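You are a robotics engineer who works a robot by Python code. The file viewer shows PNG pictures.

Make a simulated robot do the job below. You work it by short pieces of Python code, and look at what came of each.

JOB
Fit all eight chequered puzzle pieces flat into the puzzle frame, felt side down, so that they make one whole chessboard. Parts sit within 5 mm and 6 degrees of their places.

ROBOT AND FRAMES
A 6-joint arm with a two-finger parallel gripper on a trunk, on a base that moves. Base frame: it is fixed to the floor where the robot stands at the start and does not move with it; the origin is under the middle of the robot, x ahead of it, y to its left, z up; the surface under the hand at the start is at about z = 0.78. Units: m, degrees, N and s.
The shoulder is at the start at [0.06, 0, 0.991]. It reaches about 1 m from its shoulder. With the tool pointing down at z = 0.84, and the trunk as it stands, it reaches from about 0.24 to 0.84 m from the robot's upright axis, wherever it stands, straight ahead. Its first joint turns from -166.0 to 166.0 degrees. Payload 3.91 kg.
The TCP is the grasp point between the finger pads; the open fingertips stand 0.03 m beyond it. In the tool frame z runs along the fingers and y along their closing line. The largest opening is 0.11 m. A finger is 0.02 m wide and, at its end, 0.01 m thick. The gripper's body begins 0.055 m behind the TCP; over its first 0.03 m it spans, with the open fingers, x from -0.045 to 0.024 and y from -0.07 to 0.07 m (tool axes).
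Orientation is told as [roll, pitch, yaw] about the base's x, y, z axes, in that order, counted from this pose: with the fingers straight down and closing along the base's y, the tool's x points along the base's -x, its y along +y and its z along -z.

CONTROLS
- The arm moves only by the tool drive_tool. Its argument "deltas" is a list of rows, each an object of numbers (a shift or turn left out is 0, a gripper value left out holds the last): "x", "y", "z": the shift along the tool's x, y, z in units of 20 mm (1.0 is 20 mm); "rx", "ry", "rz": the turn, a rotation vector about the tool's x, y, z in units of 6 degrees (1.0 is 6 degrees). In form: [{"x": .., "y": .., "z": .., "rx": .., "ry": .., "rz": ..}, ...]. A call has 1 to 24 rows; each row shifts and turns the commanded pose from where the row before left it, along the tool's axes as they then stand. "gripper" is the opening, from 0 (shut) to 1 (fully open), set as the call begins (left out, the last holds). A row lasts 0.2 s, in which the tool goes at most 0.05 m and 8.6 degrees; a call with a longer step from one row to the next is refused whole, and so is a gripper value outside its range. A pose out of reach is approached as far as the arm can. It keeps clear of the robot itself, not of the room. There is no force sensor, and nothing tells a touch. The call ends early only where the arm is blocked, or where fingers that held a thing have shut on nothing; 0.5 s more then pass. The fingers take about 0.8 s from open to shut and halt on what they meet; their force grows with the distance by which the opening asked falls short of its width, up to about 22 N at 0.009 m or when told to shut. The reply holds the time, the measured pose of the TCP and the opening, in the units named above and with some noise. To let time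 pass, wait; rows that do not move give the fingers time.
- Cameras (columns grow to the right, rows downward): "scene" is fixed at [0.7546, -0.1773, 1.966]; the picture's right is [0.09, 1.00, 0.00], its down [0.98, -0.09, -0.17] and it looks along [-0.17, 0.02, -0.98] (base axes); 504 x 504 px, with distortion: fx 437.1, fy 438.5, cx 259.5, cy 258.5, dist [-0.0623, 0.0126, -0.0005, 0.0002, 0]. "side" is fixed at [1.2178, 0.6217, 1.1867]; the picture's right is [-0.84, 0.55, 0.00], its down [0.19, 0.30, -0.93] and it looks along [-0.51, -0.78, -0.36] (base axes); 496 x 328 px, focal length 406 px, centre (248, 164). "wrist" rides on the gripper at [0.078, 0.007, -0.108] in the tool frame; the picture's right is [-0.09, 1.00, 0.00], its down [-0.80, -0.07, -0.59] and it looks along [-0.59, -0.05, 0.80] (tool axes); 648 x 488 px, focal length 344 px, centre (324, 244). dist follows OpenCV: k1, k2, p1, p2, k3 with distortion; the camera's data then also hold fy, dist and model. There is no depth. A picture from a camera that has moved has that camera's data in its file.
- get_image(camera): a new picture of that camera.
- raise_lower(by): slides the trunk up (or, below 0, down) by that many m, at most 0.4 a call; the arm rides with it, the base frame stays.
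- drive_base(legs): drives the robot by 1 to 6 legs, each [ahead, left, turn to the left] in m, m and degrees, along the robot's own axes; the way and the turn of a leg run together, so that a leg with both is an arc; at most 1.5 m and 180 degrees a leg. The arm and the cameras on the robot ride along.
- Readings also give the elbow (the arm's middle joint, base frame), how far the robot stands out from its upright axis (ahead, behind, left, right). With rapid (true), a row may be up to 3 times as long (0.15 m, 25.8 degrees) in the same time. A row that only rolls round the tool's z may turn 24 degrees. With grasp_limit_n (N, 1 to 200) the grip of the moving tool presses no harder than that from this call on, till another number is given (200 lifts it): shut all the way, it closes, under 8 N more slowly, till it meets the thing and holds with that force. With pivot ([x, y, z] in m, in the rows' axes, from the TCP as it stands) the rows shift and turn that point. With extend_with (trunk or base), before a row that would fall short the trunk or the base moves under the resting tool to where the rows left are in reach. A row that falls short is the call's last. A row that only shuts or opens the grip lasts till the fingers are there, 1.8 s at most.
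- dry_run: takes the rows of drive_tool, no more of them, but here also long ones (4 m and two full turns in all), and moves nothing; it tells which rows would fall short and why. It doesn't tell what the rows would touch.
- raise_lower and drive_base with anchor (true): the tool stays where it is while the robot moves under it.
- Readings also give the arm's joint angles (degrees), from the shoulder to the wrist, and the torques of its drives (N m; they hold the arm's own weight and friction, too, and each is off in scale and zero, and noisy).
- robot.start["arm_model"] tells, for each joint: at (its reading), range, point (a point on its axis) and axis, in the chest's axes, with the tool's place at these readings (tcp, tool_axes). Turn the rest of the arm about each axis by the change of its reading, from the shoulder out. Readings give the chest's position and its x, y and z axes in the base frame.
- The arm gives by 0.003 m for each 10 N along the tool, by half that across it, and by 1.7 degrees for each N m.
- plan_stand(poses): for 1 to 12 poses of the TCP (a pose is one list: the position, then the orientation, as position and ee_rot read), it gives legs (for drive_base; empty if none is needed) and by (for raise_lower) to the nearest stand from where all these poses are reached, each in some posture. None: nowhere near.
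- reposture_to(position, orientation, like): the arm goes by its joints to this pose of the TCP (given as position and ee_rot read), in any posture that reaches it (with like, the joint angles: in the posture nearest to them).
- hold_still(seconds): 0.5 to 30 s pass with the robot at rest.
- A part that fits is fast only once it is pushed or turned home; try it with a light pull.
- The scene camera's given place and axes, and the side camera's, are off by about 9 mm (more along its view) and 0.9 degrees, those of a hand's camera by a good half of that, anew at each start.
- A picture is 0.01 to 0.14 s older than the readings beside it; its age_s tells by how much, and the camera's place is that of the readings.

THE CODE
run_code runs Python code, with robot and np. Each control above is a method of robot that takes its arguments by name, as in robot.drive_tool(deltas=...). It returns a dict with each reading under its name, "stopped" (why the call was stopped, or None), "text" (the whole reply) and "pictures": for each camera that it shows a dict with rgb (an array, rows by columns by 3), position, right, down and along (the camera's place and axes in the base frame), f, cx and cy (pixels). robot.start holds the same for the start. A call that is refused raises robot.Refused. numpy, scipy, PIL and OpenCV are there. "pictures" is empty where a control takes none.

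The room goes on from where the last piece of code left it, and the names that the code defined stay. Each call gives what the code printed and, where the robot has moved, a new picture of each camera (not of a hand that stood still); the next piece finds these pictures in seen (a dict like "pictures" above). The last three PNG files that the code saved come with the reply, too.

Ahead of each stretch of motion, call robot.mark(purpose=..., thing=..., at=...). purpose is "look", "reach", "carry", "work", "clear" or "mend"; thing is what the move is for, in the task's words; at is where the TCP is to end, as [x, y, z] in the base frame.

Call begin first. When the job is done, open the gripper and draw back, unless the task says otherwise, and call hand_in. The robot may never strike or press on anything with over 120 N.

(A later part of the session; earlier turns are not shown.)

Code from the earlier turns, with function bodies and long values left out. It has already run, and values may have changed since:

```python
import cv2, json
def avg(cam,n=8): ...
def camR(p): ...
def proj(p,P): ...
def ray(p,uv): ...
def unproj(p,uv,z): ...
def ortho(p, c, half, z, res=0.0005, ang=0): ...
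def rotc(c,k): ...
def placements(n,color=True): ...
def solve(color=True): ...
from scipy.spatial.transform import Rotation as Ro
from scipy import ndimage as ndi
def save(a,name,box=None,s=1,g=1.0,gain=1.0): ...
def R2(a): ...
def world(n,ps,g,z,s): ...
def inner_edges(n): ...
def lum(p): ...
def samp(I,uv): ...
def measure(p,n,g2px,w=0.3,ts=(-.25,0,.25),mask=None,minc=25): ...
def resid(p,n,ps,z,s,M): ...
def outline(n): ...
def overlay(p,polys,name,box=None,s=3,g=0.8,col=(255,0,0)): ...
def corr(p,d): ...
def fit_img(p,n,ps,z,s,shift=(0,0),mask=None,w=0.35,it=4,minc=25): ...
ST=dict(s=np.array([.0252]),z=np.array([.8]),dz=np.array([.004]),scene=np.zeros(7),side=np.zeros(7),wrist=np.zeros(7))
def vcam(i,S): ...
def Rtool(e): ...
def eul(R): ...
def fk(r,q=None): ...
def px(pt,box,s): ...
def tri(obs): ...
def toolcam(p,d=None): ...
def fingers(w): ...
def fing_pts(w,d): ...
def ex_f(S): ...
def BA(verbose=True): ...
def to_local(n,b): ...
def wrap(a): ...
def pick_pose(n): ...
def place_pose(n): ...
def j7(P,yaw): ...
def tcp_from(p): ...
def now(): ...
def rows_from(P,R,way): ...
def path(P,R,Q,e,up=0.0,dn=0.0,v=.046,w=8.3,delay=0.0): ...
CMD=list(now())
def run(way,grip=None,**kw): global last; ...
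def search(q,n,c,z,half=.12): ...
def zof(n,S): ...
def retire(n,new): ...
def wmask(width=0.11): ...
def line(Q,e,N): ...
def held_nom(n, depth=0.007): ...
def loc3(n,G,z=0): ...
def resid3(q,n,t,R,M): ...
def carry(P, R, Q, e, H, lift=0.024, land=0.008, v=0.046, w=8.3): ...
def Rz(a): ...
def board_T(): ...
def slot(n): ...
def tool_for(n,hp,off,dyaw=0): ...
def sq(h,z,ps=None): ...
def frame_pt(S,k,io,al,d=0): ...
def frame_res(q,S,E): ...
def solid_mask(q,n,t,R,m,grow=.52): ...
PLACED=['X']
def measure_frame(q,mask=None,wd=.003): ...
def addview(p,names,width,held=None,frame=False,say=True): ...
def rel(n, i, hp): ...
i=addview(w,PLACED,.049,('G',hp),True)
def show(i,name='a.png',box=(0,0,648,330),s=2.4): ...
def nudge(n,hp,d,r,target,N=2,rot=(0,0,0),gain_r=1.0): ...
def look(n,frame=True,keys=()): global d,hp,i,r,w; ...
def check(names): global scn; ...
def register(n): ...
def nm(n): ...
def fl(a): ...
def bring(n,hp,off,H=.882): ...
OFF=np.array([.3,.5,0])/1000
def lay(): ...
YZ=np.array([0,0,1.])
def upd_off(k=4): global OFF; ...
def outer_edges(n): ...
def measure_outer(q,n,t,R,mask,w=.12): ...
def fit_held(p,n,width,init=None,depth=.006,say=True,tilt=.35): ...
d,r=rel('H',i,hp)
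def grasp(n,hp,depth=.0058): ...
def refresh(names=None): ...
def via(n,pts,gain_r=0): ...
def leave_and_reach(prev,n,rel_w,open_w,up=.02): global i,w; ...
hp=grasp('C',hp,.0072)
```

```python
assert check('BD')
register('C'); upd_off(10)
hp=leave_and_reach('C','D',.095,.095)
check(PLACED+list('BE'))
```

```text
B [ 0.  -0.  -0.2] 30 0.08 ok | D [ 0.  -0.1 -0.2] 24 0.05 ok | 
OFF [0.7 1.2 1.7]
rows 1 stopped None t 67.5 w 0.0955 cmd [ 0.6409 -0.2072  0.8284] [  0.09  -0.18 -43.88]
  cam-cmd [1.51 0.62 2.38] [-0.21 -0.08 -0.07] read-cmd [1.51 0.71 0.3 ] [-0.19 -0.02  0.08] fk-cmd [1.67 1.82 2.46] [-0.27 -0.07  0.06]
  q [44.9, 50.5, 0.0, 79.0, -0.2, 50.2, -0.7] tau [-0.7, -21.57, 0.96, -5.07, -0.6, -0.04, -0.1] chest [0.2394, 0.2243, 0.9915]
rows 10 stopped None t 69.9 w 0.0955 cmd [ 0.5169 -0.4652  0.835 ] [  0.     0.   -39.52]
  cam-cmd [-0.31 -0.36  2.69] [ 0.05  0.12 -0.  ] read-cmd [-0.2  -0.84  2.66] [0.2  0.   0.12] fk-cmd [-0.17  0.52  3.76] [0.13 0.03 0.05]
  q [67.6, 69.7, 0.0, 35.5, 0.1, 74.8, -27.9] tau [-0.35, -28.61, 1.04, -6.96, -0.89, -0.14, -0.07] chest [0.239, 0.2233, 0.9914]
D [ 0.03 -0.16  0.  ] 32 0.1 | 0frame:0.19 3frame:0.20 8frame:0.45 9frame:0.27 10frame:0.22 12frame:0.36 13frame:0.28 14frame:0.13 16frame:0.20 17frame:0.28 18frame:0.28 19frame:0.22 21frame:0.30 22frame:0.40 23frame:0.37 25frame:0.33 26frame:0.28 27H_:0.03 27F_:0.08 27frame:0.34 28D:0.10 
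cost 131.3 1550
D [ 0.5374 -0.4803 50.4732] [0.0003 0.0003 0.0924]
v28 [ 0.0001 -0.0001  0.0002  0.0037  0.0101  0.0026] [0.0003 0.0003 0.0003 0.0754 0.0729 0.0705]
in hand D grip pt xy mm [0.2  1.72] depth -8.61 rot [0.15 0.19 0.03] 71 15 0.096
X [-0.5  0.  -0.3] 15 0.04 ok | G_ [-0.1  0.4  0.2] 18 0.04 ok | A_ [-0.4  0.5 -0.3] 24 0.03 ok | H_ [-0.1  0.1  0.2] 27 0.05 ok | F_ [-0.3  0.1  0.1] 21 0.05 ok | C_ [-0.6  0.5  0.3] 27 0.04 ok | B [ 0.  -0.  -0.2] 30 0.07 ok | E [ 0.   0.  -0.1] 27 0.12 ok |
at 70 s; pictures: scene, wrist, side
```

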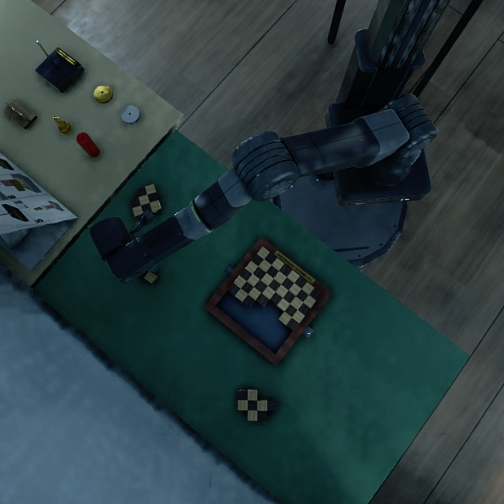

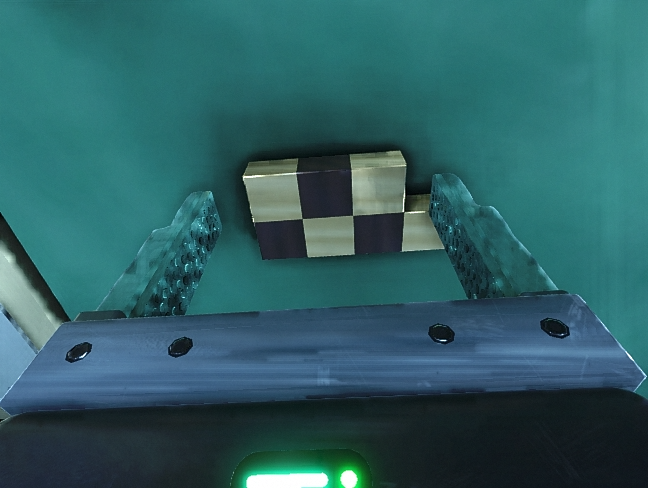

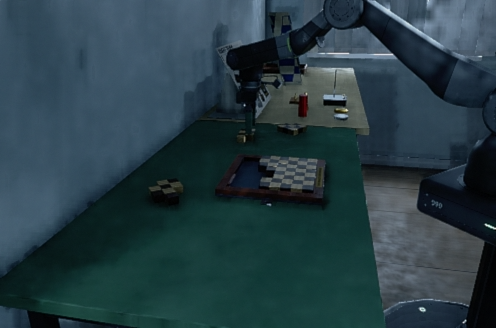

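```python
hp=grasp('D',hp,.0065)
bring('D',hp,(1.8,-0.5),H=.88)
look('D'); show(i); lay()
```

```text
rows 3 stopped None t 70.8 w 0.0955 cmd [ 0.5174 -0.4644  0.8202] [  0.     0.   -39.54]
  cam-cmd [ 2.54 -0.76  1.18] [ 0.17  0.05 -0.03] read-cmd [2.54 0.63 1.66] [0.1  0.   0.04] fk-cmd [1.84 0.39 2.41] [ 0.08 -0.06  0.07]
  q [67.4, 70.8, 0.0, 35.9, 0.1, 73.2, -27.7] tau [-0.42, -28.09, 1.3, -7.53, -0.79, -0.02, -0.12] chest [0.239, 0.2233, 0.9914]
rows 1 stopped None t 72.5 w 0.0733 cmd [ 0.5174 -0.4644  0.8202] [  0.     0.   -39.54]
  cam-cmd [ 2.71 -0.36  1.31] [0.09 0.1  0.02] read-cmd [2.74 1.03 1.86] [0.1  0.1  0.14] fk-cmd [2.61 0.92 3.2 ] [-0.01 -0.02  0.1 ]
  q [67.3, 70.7, 0.0, 36.0, 0.0, 73.2, -27.6] tau [-0.49, -28.49, 1.29, -7.09, -0.87, -0.21, -0.05] chest [0.239, 0.2233, 0.9914]
in hand D grip pt xy mm [1.49 0.01] depth 7.24 rot [0.03 0.32 0.01] 56 7 0.092
rows 10 stopped None t 74.8 w 0.0733 cmd [ 0.6615 -0.2233  0.8488] [  0.03  -0.32 -44.01]
  cam-cmd [2.22 2.17 1.34] [-0.12  0.22  0.37] read-cmd [2.39 2.52 0.09] [-0.13  0.22  0.31] fk-cmd [2.71 2.84 3.22] [-0.14  0.19  0.42]
  q [44.5, 50.9, 0.0, 73.4, -0.1, 55.5, -0.6] tau [-0.38, -23.16, 1.14, -5.54, -0.61, -0.16, -0.14] chest [0.24, 0.224, 0.9917]
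in hand D grip pt xy mm [1.5  0.02] depth 7.28 rot [0.04 0.43 0.01] 61 12 0.094
C_ [-0.06  0.42  0.18] 32 0.08 | 0frame:0.19 3frame:0.21 8frame:0.45 9frame:0.27 10frame:0.22 12frame:0.35 13frame:0.29 14frame:0.14 16frame:0.20 17frame:0.28 18frame:0.28 19frame:0.22 21frame:0.30 22frame:0.40 23frame:0.38 25frame:0.32 26frame:0.27 27frame:0.34 28D:0.10 29C_:0.09 29frame:0.28 
cost 133.9 1597
v29 [-0.0002  0.0002  0.      0.0014 -0.0376 -0.0171] [0.0003 0.0003 0.0003 0.0732 0.0694 0.0731]
REL D mm [ 3.4  -0.98 22.6 ] deg [0.34 0.18 0.36]  tool-cmd(board axes) [ 2.86 -0.21  1.42] [0.23 0.16 0.36]
G_ [0.54 0.42] -0.0 | A_ [0.59 0.51] 0.06 | H_ [-0.91  0.82] 0.15 | F_ [1.48 1.43] -0.14 | C_ [-0.97  1.2 ] 0.14 |
at 75 s; pictures: scene, wrist, side, a.png
```

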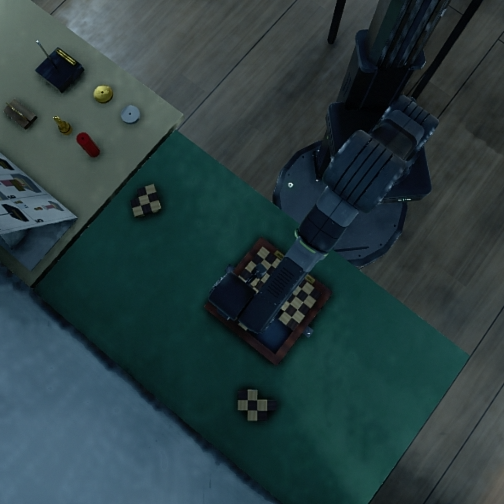

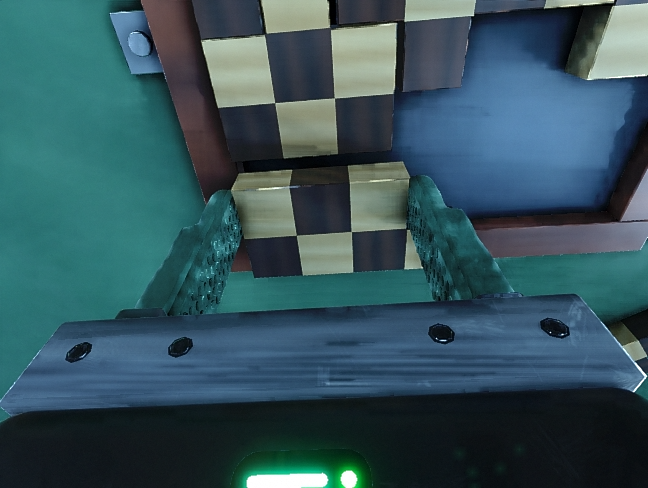

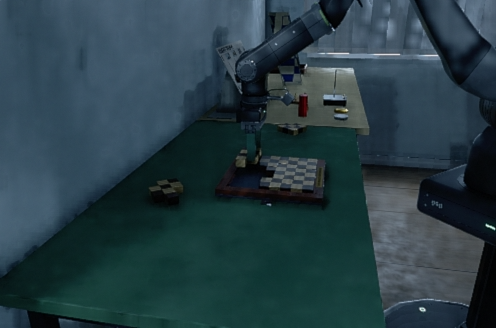

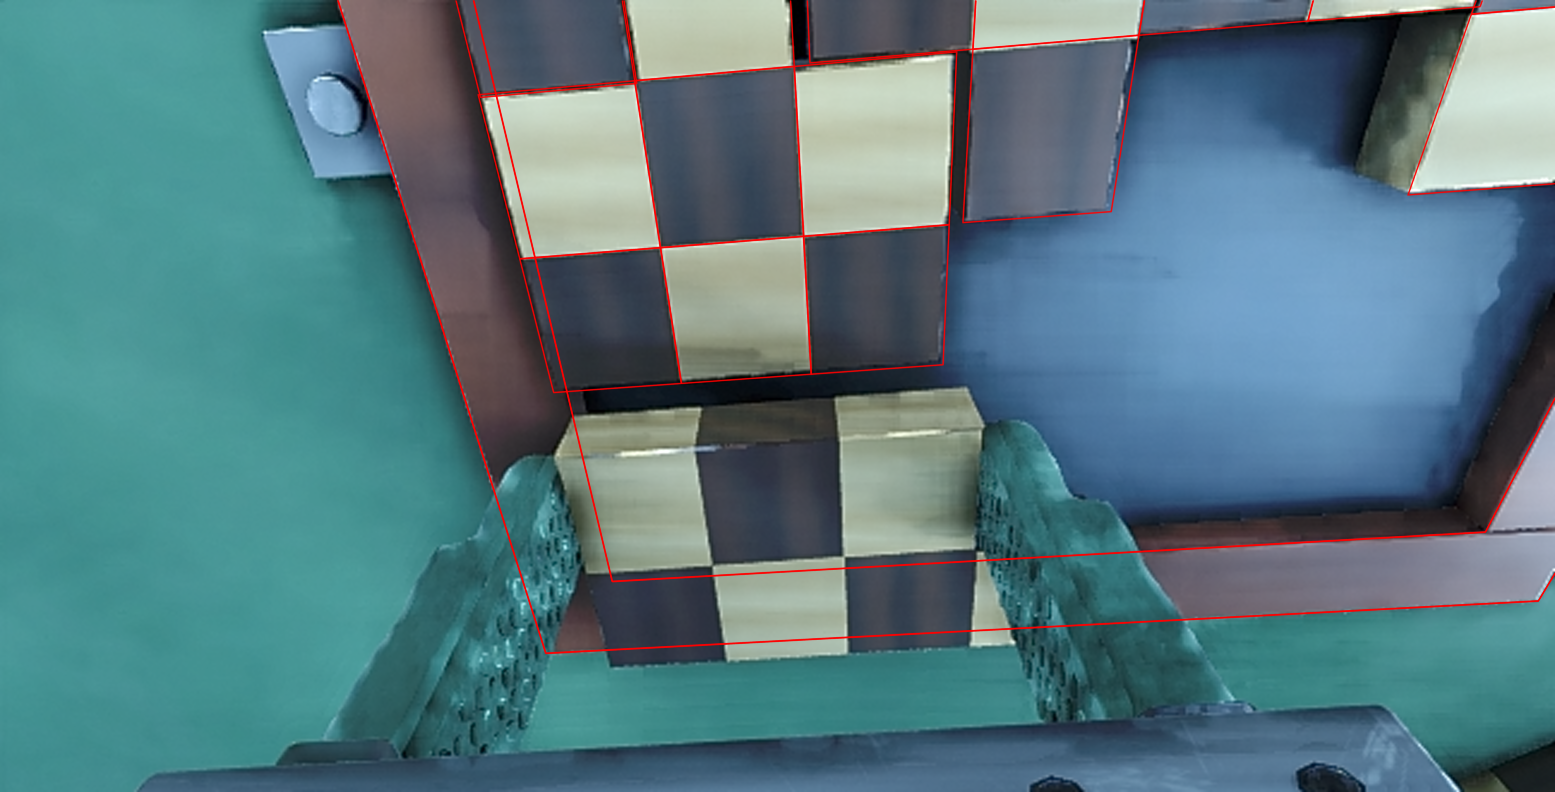

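```python
run(via('D',[(3.0,-0.2,17),(2.8,1.0,13.5),(2.6,1.0,7.5)],gain_r=YZ*.5))
look('D')
if d[2]<.0095 and np.abs(r).max()<1:
    run(via('D',[(0,-0.3,3.5),(-1.2,-1.1,1.3)]))
    refresh(['C_']); look('D'); lay()
```

```text
rows 3 stopped None t 75.9 w 0.0733 cmd [ 0.6596 -0.2225  0.8337] [  0.03  -0.32 -44.18]
  cam-cmd [1.53 1.24 2.66] [-0.14  0.2  -0.05] read-cmd [1.72 1.27 2.09] [-0.13  0.32  0.08] fk-cmd [2.59 2.68 2.72] [-0.14  0.27  0.1 ]
  q [44.6, 52.2, 0.0, 74.0, -0.1, 53.7, -0.2] tau [-1.04, -22.89, 1.08, -5.45, -0.75, -0.07, -0.08] chest [0.2399, 0.2242, 0.9917]
in hand D grip pt xy mm [1.47 0.01] depth 7.17 rot [ 0.04  0.19 -0.01] 53 4 0.088
C_ [ 0.2   0.04 -0.08] 30 0.2 | 0frame:0.19 3frame:0.21 8frame:0.45 9frame:0.27 10frame:0.21 12frame:0.36 13frame:0.30 14frame:0.14 16frame:0.20 17frame:0.28 18frame:0.28 19frame:0.22 21frame:0.29 22frame:0.40 23frame:0.38 25frame:0.33 26frame:0.27 27frame:0.34 29C_:0.08 29frame:0.34 30C_:0.07 30frame:0.18 
cost 136.8 1646
v30 [-0.0001 -0.0005  0.0006  0.0404  0.0047 -0.0201] [0.0003 0.0003 0.0003 0.0702 0.0714 0.0543]
REL D mm [1.45 1.03 7.88] deg [ 0.11  0.15 -0.19]  tool-cmd(board axes) [ 1.85 -0.12  1.86] [ 0.25  0.15 -0.03]
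rows 2 stopped None t 76.6 w 0.0733 cmd [ 0.6593 -0.2259  0.8271] [  0.03  -0.32 -44.18]
  cam-cmd [2.21 1.39 2.03] [-0.09  0.29  0.15] read-cmd [1.52 1.46 2.57] [-0.03  0.32  0.18] fk-cmd [2.85 1.91 3.59] [-0.14  0.18  0.2 ]
  q [44.9, 53.0, 0.0, 73.5, -0.1, 53.3, -0.6] tau [-0.59, -22.59, 1.12, -5.3, -0.74, -0.37, 0.0] chest [0.2399, 0.2242, 0.9917]
in hand D grip pt xy mm [1.48 0.01] depth 7.18 rot [ 0.03  0.19 -0.01] 53 4 0.088
C_ [ 0.42 -0.49  0.06] 30 0.1 | 0frame:0.19 3frame:0.20 8frame:0.46 9frame:0.27 10frame:0.21 12frame:0.37 13frame:0.30 14frame:0.14 16frame:0.20 17frame:0.28 18frame:0.28 19frame:0.22 21frame:0.29 22frame:0.40 23frame:0.38 25frame:0.33 26frame:0.27 27frame:0.35 29frame:0.34 30C_4:0.07 30frame:0.17 31C_:0.08 31frame:0.26 
cost 139.5 1697
v31 [-0.     -0.0005 -0.0001  0.0371  0.0008  0.0212] [0.0003 0.0003 0.0003 0.0716 0.0748 0.0612]
REL D mm [-0.39 -1.03  1.16] deg [ 0.19  0.06 -0.02]  tool-cmd(board axes) [ 2.56 -0.06  1.79] [0.32 0.07 0.13]
G_ [0.55 0.39] 0.01 | A_ [0.58 0.48] 0.08 | H_ [-0.92  0.77] 0.16 | F_ [1.48 1.39] -0.13 | C_ [-0.87  1.39] 0.14 |
at 77 s; pictures: scene, wrist, side
```

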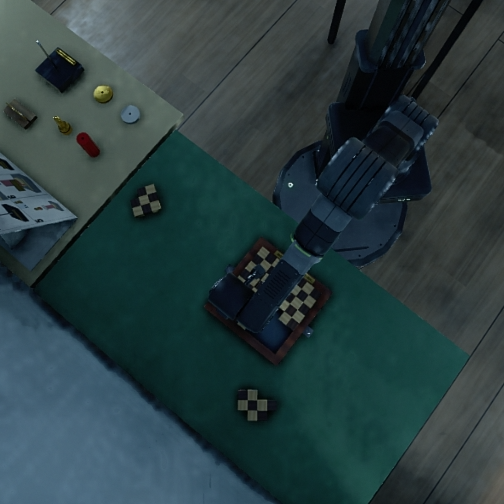

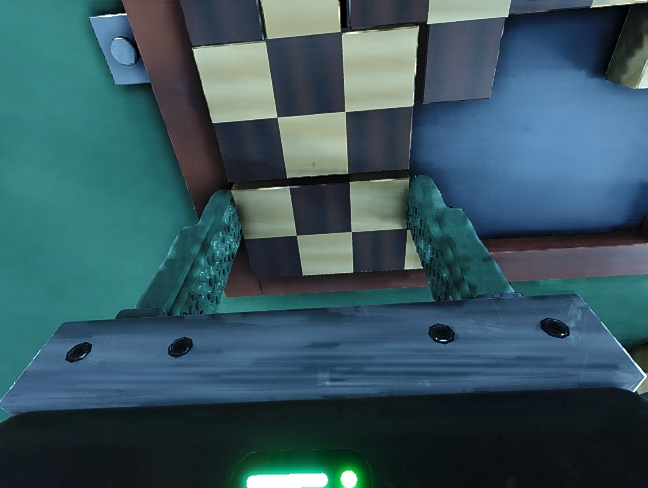

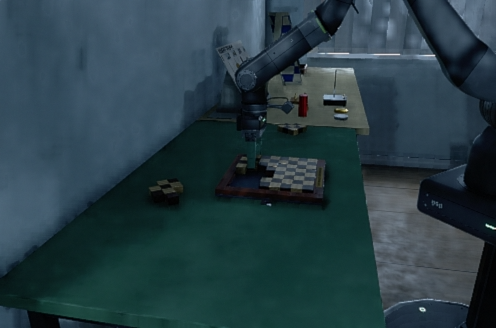

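```python
assert check('B')
register('D'); upd_off(10)
hp=leave_and_reach('D','B',.095,.095)
check(PLACED+list('E'))
```

```text
B [ 0.  -0.  -0.2] 30 0.07 ok | 
OFF [1.4 0.8 1.5]
rows 1 stopped None t 77.4 w 0.0953 cmd [ 0.6593 -0.2259  0.8271] [  0.03  -0.32 -44.18]
  cam-cmd [1.95 0.65 2.7 ] [0.25 0.06 0.14] read-cmd [0.82 1.46 1.27] [0.27 0.02 0.18] fk-cmd [2.29 1.26 3.78] [ 0.17 -0.13  0.16]
  q [45.1, 52.9, 0.0, 73.6, 0.3, 53.0, -1.0] tau [-0.7, -22.47, 1.1, -5.03, -0.66, -0.13, -0.07] chest [0.2399, 0.2242, 0.9917]
rows 12 stopped None t 80.8 w 0.0953 cmd [ 0.357  -0.448   0.8353] [ 0.    0.   12.48]
  cam-cmd [ 4.96 -0.6   1.19] [-0.    0.01  0.05] read-cmd [ 3.52 -0.78  1.  ] [0.   0.   0.12] fk-cmd [3.44 0.91 2.04] [-0.03 -0.02  0.08]
  q [79.4, 63.0, 0.0, 50.1, 0.0, 66.8, -91.7] tau [-0.69, -26.31, 1.24, -6.92, -0.8, -0.01, -0.06] chest [0.2376, 0.2238, 0.9905]
B [ 1.15 -0.25  0.13] 40 0.1 | 0frame:0.19 3frame:0.20 8frame:0.46 9frame:0.28 10frame:0.21 12frame:0.36 13frame:0.30 14frame:0.14 16frame:0.20 17frame:0.28 18frame:0.28 19frame:0.22 21frame:0.29 22frame:0.40 23frame:0.38 25frame:0.33 26frame:0.27 27frame:0.35 29frame:0.34 30frame:0.17 31C_:0.08 31frame:0.25 32B:0.10 
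cost 142.8 1746
B [ 0.355  -0.4481 12.5732] [0.0003 0.0003 0.0893]
v32 [ 0.0003 -0.0006 -0.0003  0.0313  0.0048  0.0291] [0.0003 0.0003 0.0003 0.0748 0.0726 0.0707]
in hand B grip pt xy mm [2.27 1.71] depth -7.24 rot [-0.    0.27 -0.1 ] 89 19 0.097
X [-0.5 -0.  -0.3] 15 0.04 ok | G_ [-0.1  0.3  0.2] 18 0.04 ok | A_ [-0.3  0.4 -0.3] 24 0.03 ok | H_ [-0.1  0.   0.2] 27 0.05 ok | F_ [-0.2  0.1  0.2] 21 0.05 ok | C_ [-0.3  0.2  0.1] 27 0.05 ok | D_ [-0.4 -0.3 -0.1] 24 0.03 ok | E [-0.   0.  -0.1] 27 0.12 ok |
at 81 s; pictures: scene, wrist, side
```

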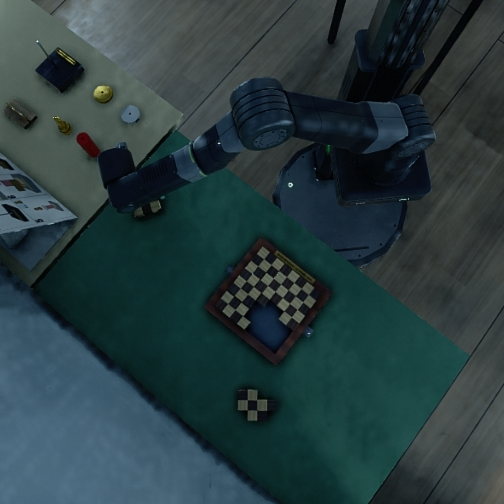

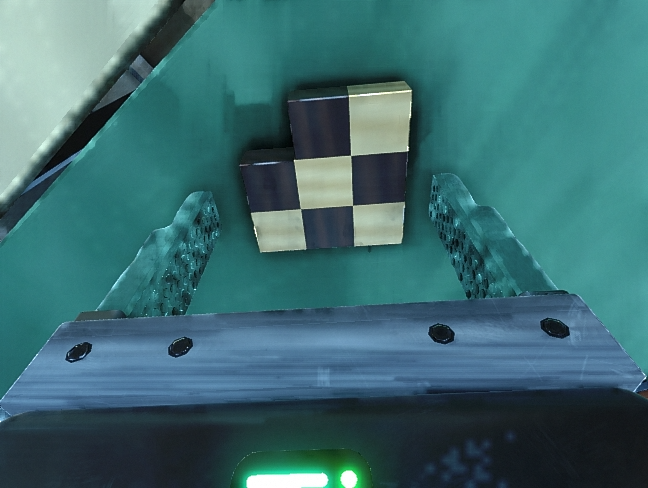

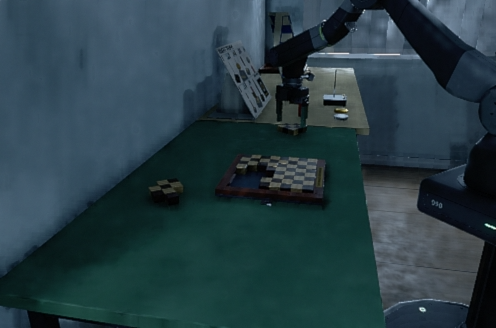

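```python
upd_off(5)
hp=grasp('B',hp,.0065)
bring('B',hp,(-2.5,-0.8),H=.88)
look('B'); show(i); lay()
```

```text
OFF [2.3 1.1 1.7]
rows 3 stopped None t 81.9 w 0.0953 cmd [ 0.3554 -0.4476  0.8211] [ 0.    0.   12.54]
  cam-cmd [3.04 0.46 2.68] [ 0.04 -0.02 -0.08] read-cmd [ 3.34 -0.62  1.76] [0.1  0.   0.06] fk-cmd [2.55 1.05 2.31] [ 0.07 -0.02  0.02]
  q [79.6, 64.0, 0.0, 50.5, 0.0, 65.5, -91.9] tau [-0.92, -26.84, 1.25, -6.42, -0.76, -0.2, -0.06] chest [0.2376, 0.2237, 0.9905]
rows 1 stopped None t 83.1 w 0.0735 cmd [ 0.3554 -0.4476  0.8211] [ 0.    0.   12.54]
  cam-cmd [4.56 0.74 3.79] [-0.3  -0.07 -0.09] read-cmd [ 3.34 -0.22  2.26] [-0.2   0.1  -0.14] fk-cmd [2.53 1.21 3.22] [-0.24 -0.01  0.02]
  q [79.6, 63.8, 0.0, 50.8, 0.0, 65.1, -91.9] tau [-0.76, -25.2, 1.2, -6.05, -0.71, 0.07, -0.06] chest [0.2376, 0.2238, 0.9906]
in hand B grip pt xy mm [ 0.13 -0.02] depth 5.18 rot [-0.04  0.3  -0.1 ] 80 13 0.094
rows 15 stopped None t 87.1 w 0.0735 cmd [ 0.7463 -0.1387  0.851 ] [ -0.04  -0.3  -44.11]
  cam-cmd [1.5  0.6  0.87] [-0.17 -0.11  0.18] read-cmd [ 1.5   2.27 -0.52] [-0.16 -0.1   0.31] fk-cmd [ 0.78  3.07 -1.13] [-0.18 -0.09  0.24]
  q [32.7, 50.9, 0.0, 73.5, -0.3, 55.2, 11.6] tau [-0.42, -22.68, 1.14, -5.58, -0.66, -0.16, -0.13] chest [0.2393, 0.2257, 0.9898]
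in hand B grip pt xy mm [ 0.05 -0.03] depth 5.16 rot [-0.02  0.31 -0.1 ] 80 13 0.097
G_ [ 0.53 -0.53 -0.11] 13 0.08 | F_ [ 0.13 -1.06  0.13] 8 0.22 | C_ [-0.02 -1.17 -0.16] 20 0.15 | D_ [-0.38 -2.04 -0.01] 28 0.13 | 0frame:0.19 3frame:0.21 8frame:0.46 9frame:0.29 10frame:0.21 12frame:0.37 13frame:0.30 14frame:0.14 16frame:0.20 17frame:0.28 18frame:0.28 19frame:0.22 21frame:0.29 22frame:0.40 23frame:0.39 25frame:0.34 26frame:0.28 27frame:0.36 29frame:0.34 30frame:0.17 31frame:0.25 32B:0.10 33G_:0.11 33F_:0.04 33C_:0.09 33D_:0.08 33frame:0.14 
cost 147.9 1825
v33 [ 0.     -0.0009  0.0002  0.0355  0.0407 -0.006 ] [0.0002 0.0003 0.0002 0.0681 0.0609 0.0616]
REL B mm [-3.28 -0.03 21.32] deg [-0.06  0.16  0.21]  tool-cmd(board axes) [ 1.63 -0.02  0.09] [-0.08  0.14  0.21]
G_ [0.64 0.39] -0.03 | A_ [0.68 0.49] 0.07 | H_ [-0.91  0.66] 0.17 | F_ [1.41 1.27] -0.13 | C_ [-0.87  1.4 ] 0.11 | D_ [-1.14 -1.01] 0.0 |
at 87 s; pictures: scene, wrist, side, a.png
```

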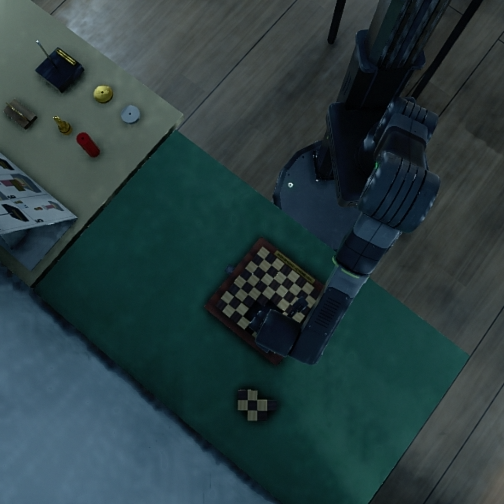

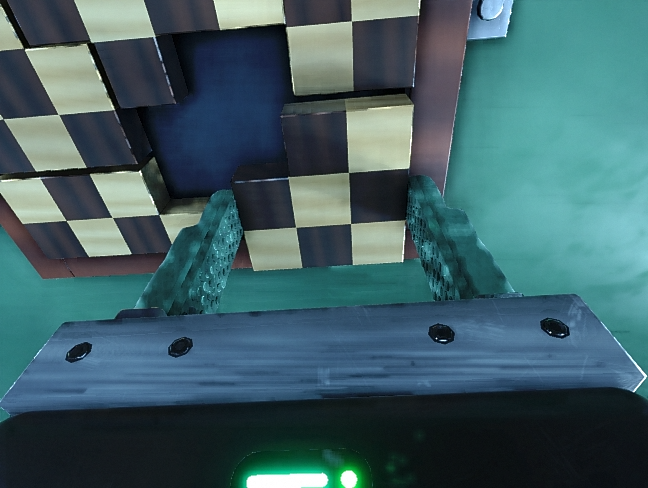

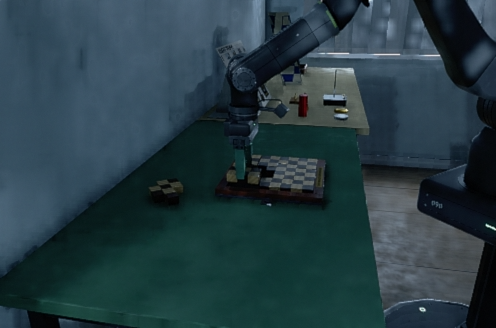

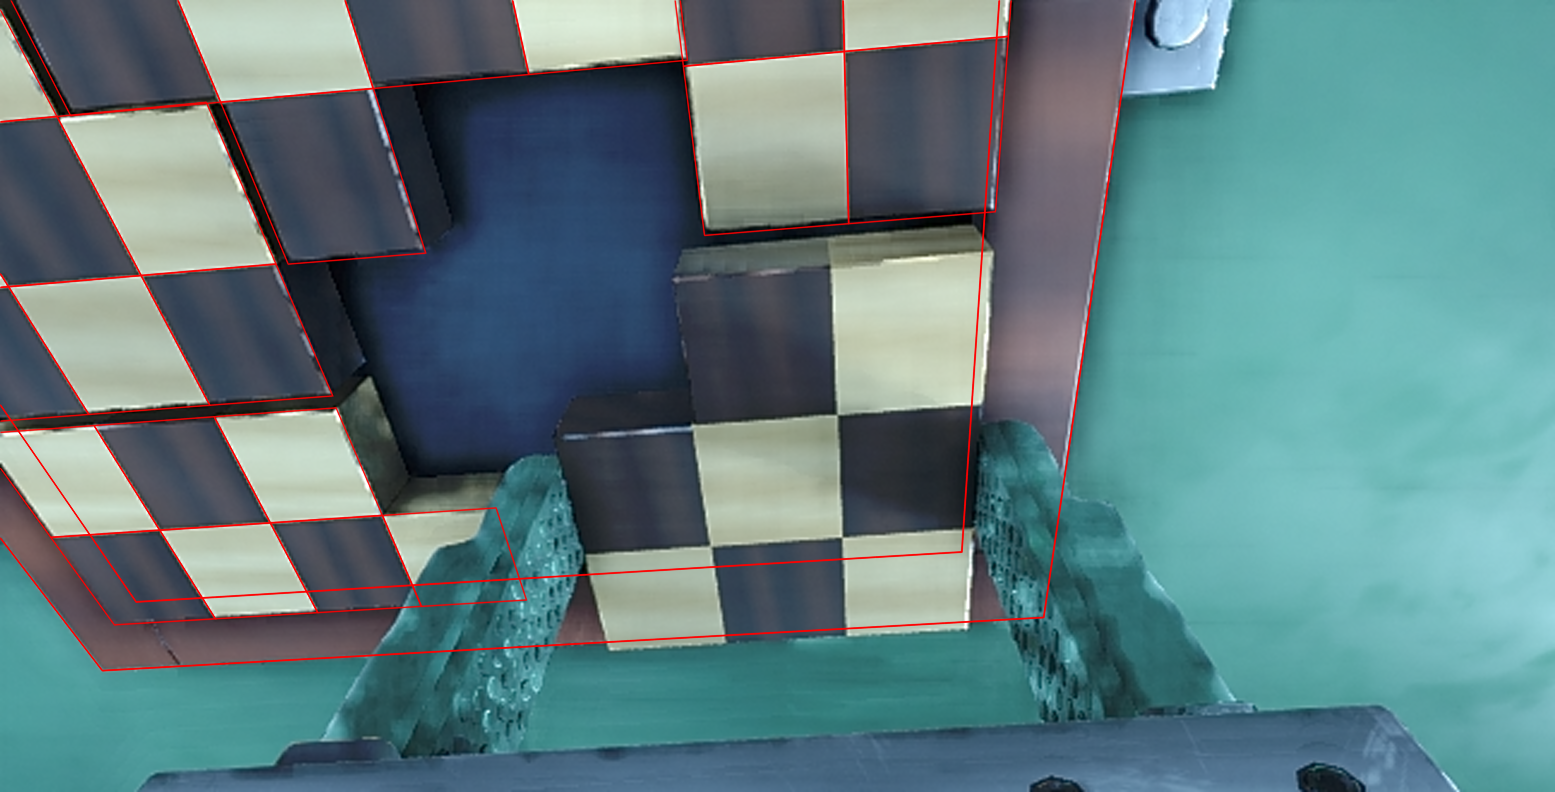

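```python
run(via('B',[(-3.1,-0.6,19),(-2.9,-0.4,15.5),(-2.7,0.6,12.5),(-2.3,0.6,7.5)]))
refresh(['G_']); look('B')
if d[2]<.0095 and np.abs(r).max()<1:
    run(via('B',[(0,-0.3,3.5),(1.3,-0.9,0.6)]))
    look('B')
lay()
```

```text
rows 4 stopped None t 88.3 w 0.0735 cmd [ 0.7465 -0.1375  0.8372] [ -0.04  -0.3  -44.11]
  cam-cmd [1.94 2.73 0.87] [-0.11 -0.03  0.17] read-cmd [1.97 2.12 0.2 ] [-0.16 -0.1   0.41] fk-cmd [ 2.29  4.37 -0.18] [-0.15 -0.18  0.34]
  q [32.4, 52.0, 0.0, 73.9, -0.3, 53.6, 11.8] tau [-0.29, -22.71, 1.03, -5.6, -0.62, -0.04, -0.15] chest [0.2394, 0.2257, 0.9898]
in hand B grip pt xy mm [ 0.04 -0.03] depth 5.12 rot [-0.01  0.25 -0.09] 79 12 0.094
G_ [ 0.33  0.95 -0.07] 12 0.06 | F_ [0.04 0.75 0.08] 9 0.15 | C_ [-0.03  0.68 -0.13] 11 0.05 | D_ [ 0.06  0.49 -0.06] 27 0.09 | 0frame:0.19 3frame:0.21 8frame:0.46 9frame:0.29 10frame:0.23 12frame:0.37 13frame:0.29 14frame:0.13 16frame:0.20 17frame:0.28 18frame:0.28 19frame:0.22 21frame:0.29 22frame:0.40 23frame:0.40 25frame:0.33 26frame:0.28 27frame:0.35 29frame:0.35 30frame:0.17 31frame:0.25 33F_:0.05 33C_:0.09 33D_:0.08 33G_5:0.11 33frame:0.13 34G_:0.09 34F_:0.06 34C_:0.09 34D_:0.07 34frame:0.24 
cost 152.4 1904
v34 [-0.0006  0.      0.0007 -0.0077 -0.0195 -0.0561] [0.0002 0.0002 0.0002 0.0599 0.0567 0.052 ]
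REL B mm [-1.35  0.72  7.75] deg [-0.09  0.18  0.19]  tool-cmd(board axes) [2.6  0.1  0.36] [-0.03  0.16  0.21]
rows 2 stopped None t 89.0 w 0.0735 cmd [ 0.7495 -0.1367  0.8301] [ -0.04  -0.3  -44.11]
  cam-cmd [1.94 0.86 1.78] [-0.31  0.01  0.2 ] read-cmd [2.16 1.84 0.25] [-0.26 -0.    0.11] fk-cmd [1.18 3.13 0.1 ] [-0.26 -0.01  0.1 ]
  q [32.3, 52.9, 0.0, 73.5, -0.4, 53.3, 12.2] tau [-1.6, -22.42, 1.05, -6.23, -0.6, -0.44, -0.19] chest [0.2392, 0.2257, 0.9899]
in hand B grip pt xy mm [ 0.03 -0.05] depth 5.08 rot [-0.03  0.22 -0.1 ] 80 13 0.099
G_ [ 0.4  -0.76  0.17] 11 0.09 | F_ [ 0.12 -1.26  0.31] 8 0.32 | C_ [ 0.24 -1.63  0.1 ] 8 0.05 | D_ [ 0.53 -1.86  0.13] 26 0.19 | 0frame:0.19 3frame:0.21 8frame:0.46 9frame:0.30 10frame:0.23 12frame:0.37 13frame:0.28 14frame:0.13 16frame:0.20 17frame:0.28 18frame:0.28 19frame:0.22 21frame:0.29 22frame:0.40 23frame:0.39 25frame:0.34 26frame:0.28 27frame:0.36 29frame:0.35 30frame:0.17 31frame:0.25 33frame:0.14 34G_:0.09 34F_:0.06 34C_:0.09 34D_:0.07 34frame:0.23 35G_:0.09 35F_:0.06 35C_:0.07 35D_:0.08 35frame:0.10 
cost 157.1 1974
v35 [ 0.0001 -0.001   0.0002  0.0256 -0.0197  0.1097] [0.0002 0.0002 0.0002 0.0552 0.0518 0.0452]
REL B mm [ 0.71 -1.05  1.18] deg [-0.05  0.26  0.11]  tool-cmd(board axes) [ 2.04 -0.07  1.04] [0.03 0.26 0.1 ]
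G_ [0.73 0.45] -0.08 | A_ [0.66 0.51] 0.07 | H_ [-0.91  0.66] 0.17 | F_ [1.4  1.29] -0.11 | C_ [-0.85  1.37] 0.12 | D_ [-1.09 -1.04] 0.02 |
at 89 s; pictures: scene, wrist, side
```

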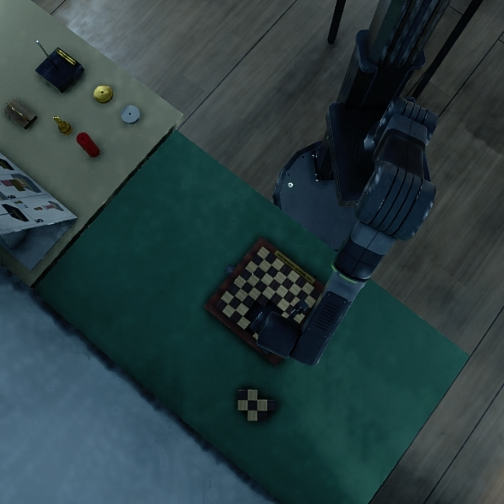

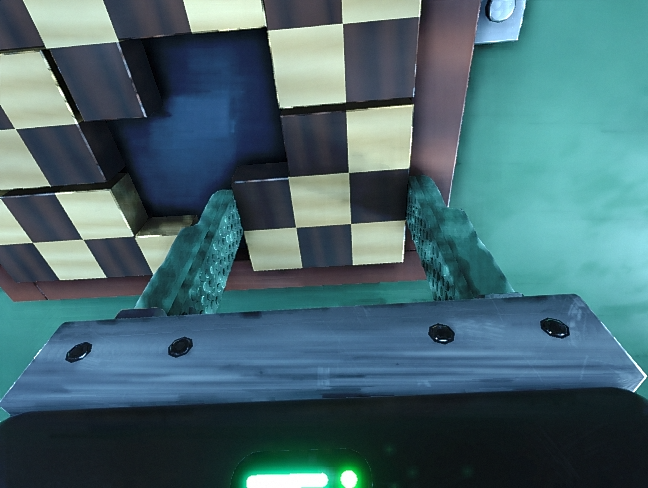

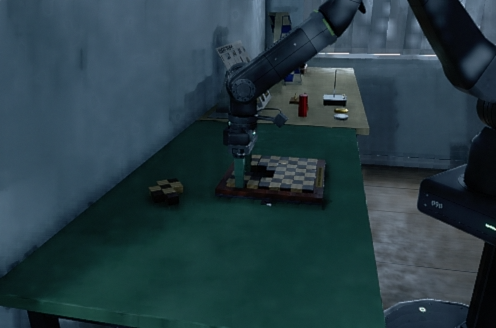

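```python
assert check('E')
register('B'); upd_off(4)
hp=leave_and_reach('B','E',.093,.093)
check(PLACED)
```

```text
E [ 0.  0. -0.] 27 0.11 ok | 
OFF [2.4 1.4 1.2]
rows 1 stopped None t 89.8 w 0.0922 cmd [ 0.7495 -0.1367  0.8301] [ -0.04  -0.3  -44.11]
  cam-cmd [1.8  0.18 1.25] [-0.29  0.1   0.07] read-cmd [ 1.86  1.34 -0.85] [-0.16  0.1   0.11] fk-cmd [2.05 2.71 0.86] [-0.27 -0.01  0.21]
  q [32.3, 52.9, 0.0, 73.3, -0.4, 53.5, 12.1] tau [-0.61, -22.79, 1.2, -4.77, -0.63, -0.18, -0.15] chest [0.2393, 0.2257, 0.9898]
rows 18 stopped None t 93.9 w 0.0922 cmd [ 0.9196 -0.203   0.8357] [ 0.    0.   83.37]
  cam-cmd [2.11 2.47 2.15] [ 0.3   0.05 -0.02] read-cmd [1.29 2.03 1.35] [0.3  0.   0.03] fk-cmd [2.27 3.71 0.92] [ 0.24  0.05 -0.  ]
  q [29.7, 75.4, 0.0, 23.3, -0.1, 81.4, -112.8] tau [-0.41, -29.52, 1.17, -7.73, -0.83, -0.18, -0.05] chest [0.2398, 0.2255, 0.9899]
E [-0.26  0.45  0.55] 36 0.13 | 0frame:0.19 3frame:0.21 8frame:0.46 9frame:0.30 10frame:0.23 12frame:0.37 13frame:0.28 14frame:0.12 16frame:0.20 17frame:0.28 18frame:0.28 19frame:0.22 21frame:0.29 22frame:0.40 23frame:0.39 25frame:0.34 26frame:0.28 27frame:0.36 29frame:0.35 30frame:0.17 31frame:0.25 33frame:0.13 34frame:0.23 35G_:0.09 35F_:0.06 35C_:0.07 35D_:0.08 35frame:0.10 36E:0.09 
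cost 160.7 2019
E [ 0.9218 -0.2024 83.8254] [0.0002 0.0002 0.1102]
v36 [-0.0002 -0.0003  0.0003  0.0143 -0.0321  0.0382] [0.0003 0.0003 0.0003 0.0732 0.074  0.0761]
in hand E grip pt xy mm [ 0.99 -0.24] depth -8.28 rot [ 0.19  0.06 -0.58] 78 15 0.081
X [-0.4 -0.1 -0.2] 15 0.04 ok | G_ [-0.2  0.2  0.3] 18 0.04 ok | A_ [-0.4  0.4 -0.3] 24 0.03 ok | H_ [-0.1  0.1  0.2] 27 0.04 ok | F_ [-0.3  0.3  0.2] 21 0.05 ok | C_ [-0.3  0.2  0.2] 27 0.05 ok | D_ [ 0.   0.2 -0.1] 24 0.04 ok | B_ [-0.3 -0.1 -0.4] 30 0.06 ok |
at 94 s; pictures: scene, wrist, side
```

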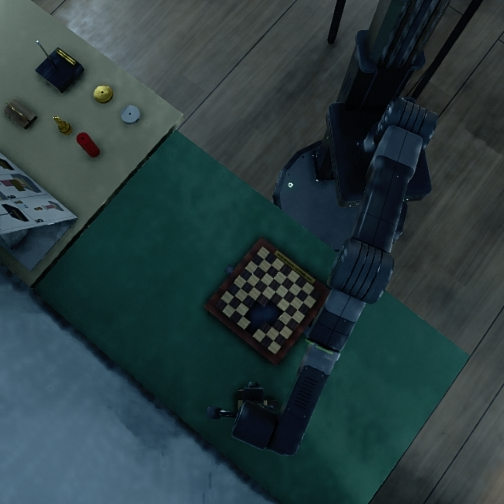

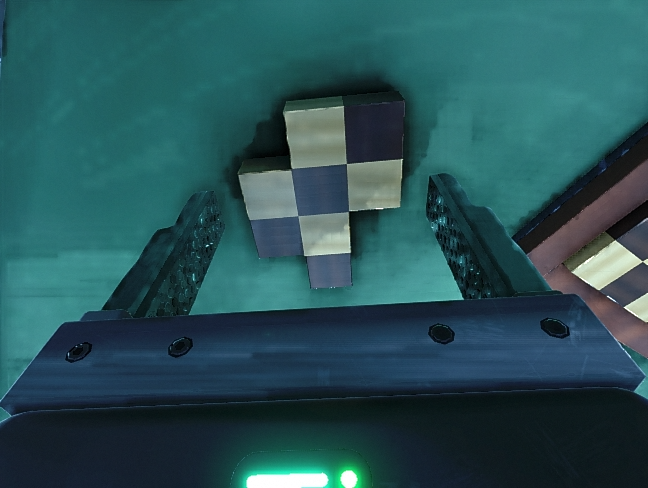

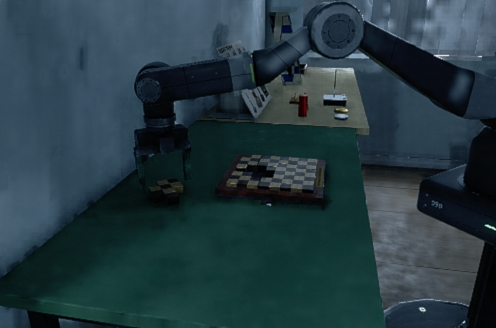

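```python
def face(j,n,c,nn,name):
    q=vcam(j,ST); nn=np.array(nn,float); tt=np.array([-nn[1],nn[0]])
    u=np.linspace(-.6,.6,300); z=np.arange(.003,-.027,-.0001)
    X=world(n[0],ST[n],np.array(c)+nn*(.5-.017)+tt*u[:,None],zof(n,ST),.025)[None]+np.array([0,0,1])*z[:,None,None]
    m=proj(q,X).astype(np.float32); im=cv2.remap(q['rgb'].astype(np.float32),m[...,0],m[...,1],cv2.INTER_CUBIC)
    pr=im[:,100:200,0].mean(1); g=-np.gradient(ndi.gaussian_filter1d(pr,4)); k=150+np.argmax(g[150:280]); print(j,n,c,nn,round(-z[k]*1000,2))
    for zz in(0,18,20): im[30+zz*10,:25]=[255,0,0]
    return im
ims=[face(5,'F',(3,0),(1,0),0),face(5,'F',(3,0),(0,1),0),face(6,'F',(0,1),(0,-1),0),face(22,'G_',(1,0),(-1,0),0),face(25,'G_',(1,0),(-1,0),0),face(21,'H_',(2,2),(-1,0),0),face(33,'D_',(2,1),(1,0),0),face(28,'D',(2,1),(0,1),0)]
save(np.vstack([np.hstack(ims[:4]),np.hstack(ims[4:])]),'a.png',g=.6,s=1.2)
```

```text
5 F (3, 0) [1. 0.] 16.5
5 F (3, 0) [0. 1.] 18.2
6 F (0, 1) [ 0. -1.] 17.2
22 G_ (1, 0) [-1.  0.] 17.6
25 G_ (1, 0) [-1.  0.] 17.6
21 H_ (2, 2) [-1.  0.] 16.7
33 D_ (2, 1) [1. 0.] 17.3
28 D (2, 1) [0. 1.] 17.0
at 94 s; pictures: a.png
```

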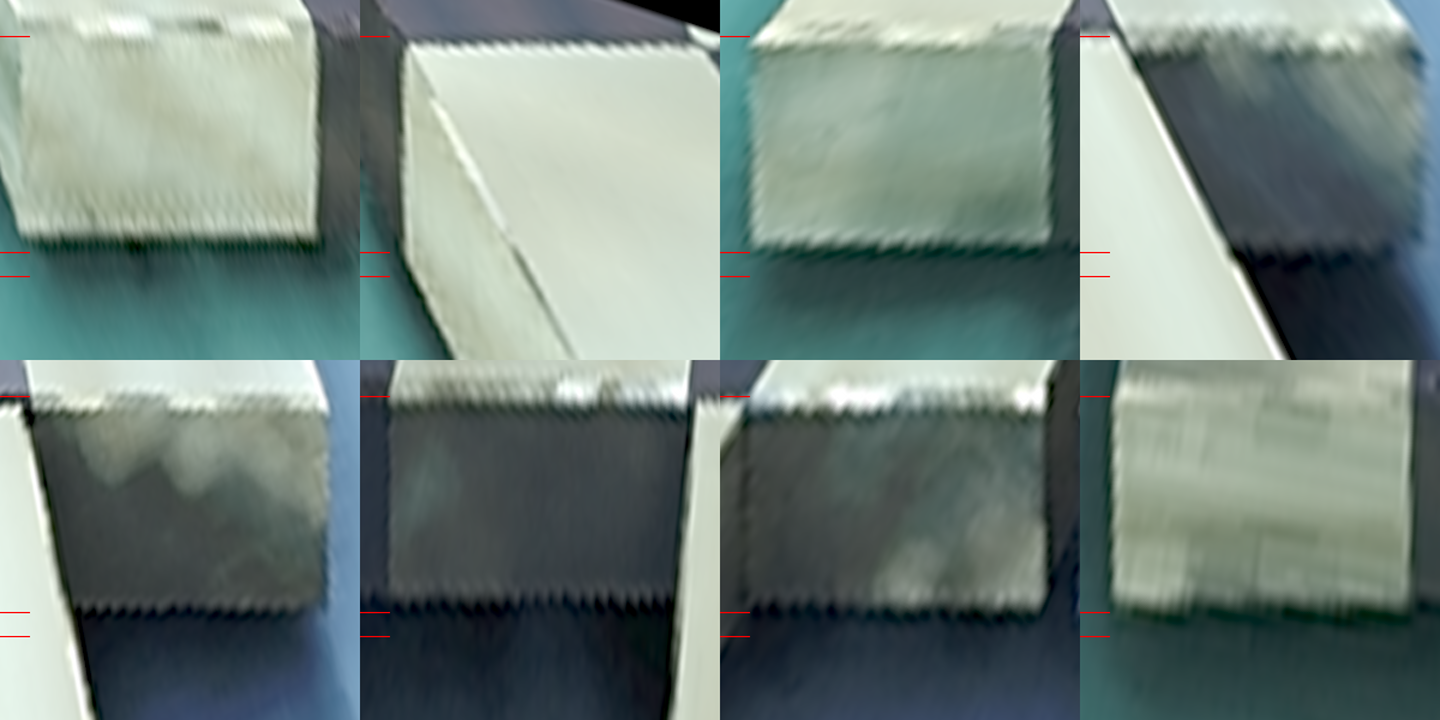

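```python
TH=.018
hp=grasp('E',hp,.005)
def tool_for2(n,hp,off,rot):
    tb,Rb=board_T(); ts,Rs=slot(n); Rp=Rb@Ro.from_rotvec(np.radians(rot)).as_matrix()@Rs; tp=tb+Rb@(ts+np.array(off)/1000)
    Rt=Rp@hp[1].T; return tp-Rt@hp[0],Rt
upd_off(7)
Q,S=tool_for2('E',hp,(1.0,0.3,24.5),(0,4,-.1))
robot.mark(purpose='carry',thing=nm('E'),at=fl(tool_for2('E',hp,(1,0,6),(0,0,0))[0]))
way=carry(*CMD,Q-OFF,eul(S),.878,w=8.4); print(len(way),robot.dry_run(deltas=rows_from(*CMD,way))['text'])
assert 30-hp[0][2]*1000>3.3
run(way)
look('E'); show(i); lay()
```

```text
rows 3 stopped None t 94.7 w 0.0922 cmd [ 0.9196 -0.2035  0.8226] [ 0.    0.   83.72]
  cam-cmd [1.44 1.05 1.42] [0.35 0.01 0.03] read-cmd [0.66 1.52 0.97] [ 0.3  -0.1   0.18] fk-cmd [1.38 1.93 1.34] [0.34 0.01 0.15]
  q [29.8, 76.3, 0.0, 23.6, -0.1, 80.3, -113.4] tau [-0.83, -29.82, 1.15, -7.61, -0.88, -0.18, -0.03] chest [0.2399, 0.2242, 0.9909]
rows 1 stopped None t 96.0 w 0.0735 cmd [ 0.9196 -0.2035  0.8226] [ 0.    0.   83.72]
  cam-cmd [0.55 1.92 1.28] [0.28 0.19 0.11] read-cmd [0.56 1.72 1.07] [0.2  0.1  0.18] fk-cmd [1.54 2.94 1.09] [0.27 0.14 0.17]
  q [29.7, 76.2, 0.0, 23.9, -0.2, 80.0, -113.3] tau [-0.72, -28.28, 1.24, -7.33, -0.79, -0.11, -0.11] chest [0.2397, 0.2243, 0.9909]
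in hand E grip pt xy mm [-0.69  0.06] depth 5.43 rot [ 0.36  0.12 -0.05] 72 11 0.097
OFF [1.5 1.6 0.9]
19 every row is in reach
rows 19 stopped None t 100.2 w 0.0735 cmd [ 0.6943 -0.1509  0.8532] [ -3.64  -0.13 -44.16]
  cam-cmd [0.05 1.03 1.08] [0.03 0.14 0.1 ] read-cmd [0.51 1.57 1.54] [0.14 0.13 0.26] fk-cmd [0.02 1.9  1.42] [ 0.03 -0.05  0.19]
  q [35.5, 47.8, 0.0, 80.3, -4.5, 52.3, 11.5] tau [-0.15, -21.64, 1.05, -4.92, -0.71, -0.19, -0.11] chest [0.2386, 0.2242, 0.9912]
in hand E grip pt xy mm [-0.6   0.05] depth 5.58 rot [ 0.19  0.27 -0.1 ] 73 12 0.095
G_ [-0.08 -0.46  0.06] 20 0.09 | H_ [ 0.25 -0.24 -0.04] 4 0.01 | F_ [-0.28 -0.65  0.11] 25 0.22 | C_ [-0.36 -0.93  0.05] 33 0.16 | B_ [-0.03 -0.98 -0.14] 11 0.08 | 0frame:0.19 3frame:0.21 8frame:0.46 9frame:0.30 10frame:0.23 12frame:0.38 13frame:0.27 14frame:0.12 16frame:0.20 17frame:0.29 18frame:0.28 19frame:0.22 21frame:0.29 22frame:0.40 23frame:0.39 25frame:0.34 26frame:0.29 27frame:0.34 29frame:0.35 30frame:0.17 31frame:0.25 33frame:0.13 34frame:0.23 35frame:0.10 36E:0.09 37G_:0.06 37H_:0.03 37F_:0.09 37C_:0.08 37B_:0.09 37frame:0.24 
cost 165.8 2129
v37 [ 0.0004 -0.0004  0.0003  0.0189  0.0159  0.0418] [0.0002 0.0002 0.0002 0.0636 0.0475 0.0403]
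REL E mm [ 0.06  1.26 24.21] deg [0.3  3.77 0.03]  tool-cmd(board axes) [1.23 0.84 0.51] [ 0.15 -0.07  0.07]
G_ [0.72 0.45] -0.06 | A_ [0.67 0.51] 0.07 | H_ [-0.91  0.63] 0.16 | F_ [1.4  1.29] -0.08 | C_ [-0.85  1.38] 0.12 | D_ [-1.1  -1.04] 0.02 | B_ [ 0.34 -1.18] -0.08 |
at 100 s; pictures: scene, wrist, side, a.png
```

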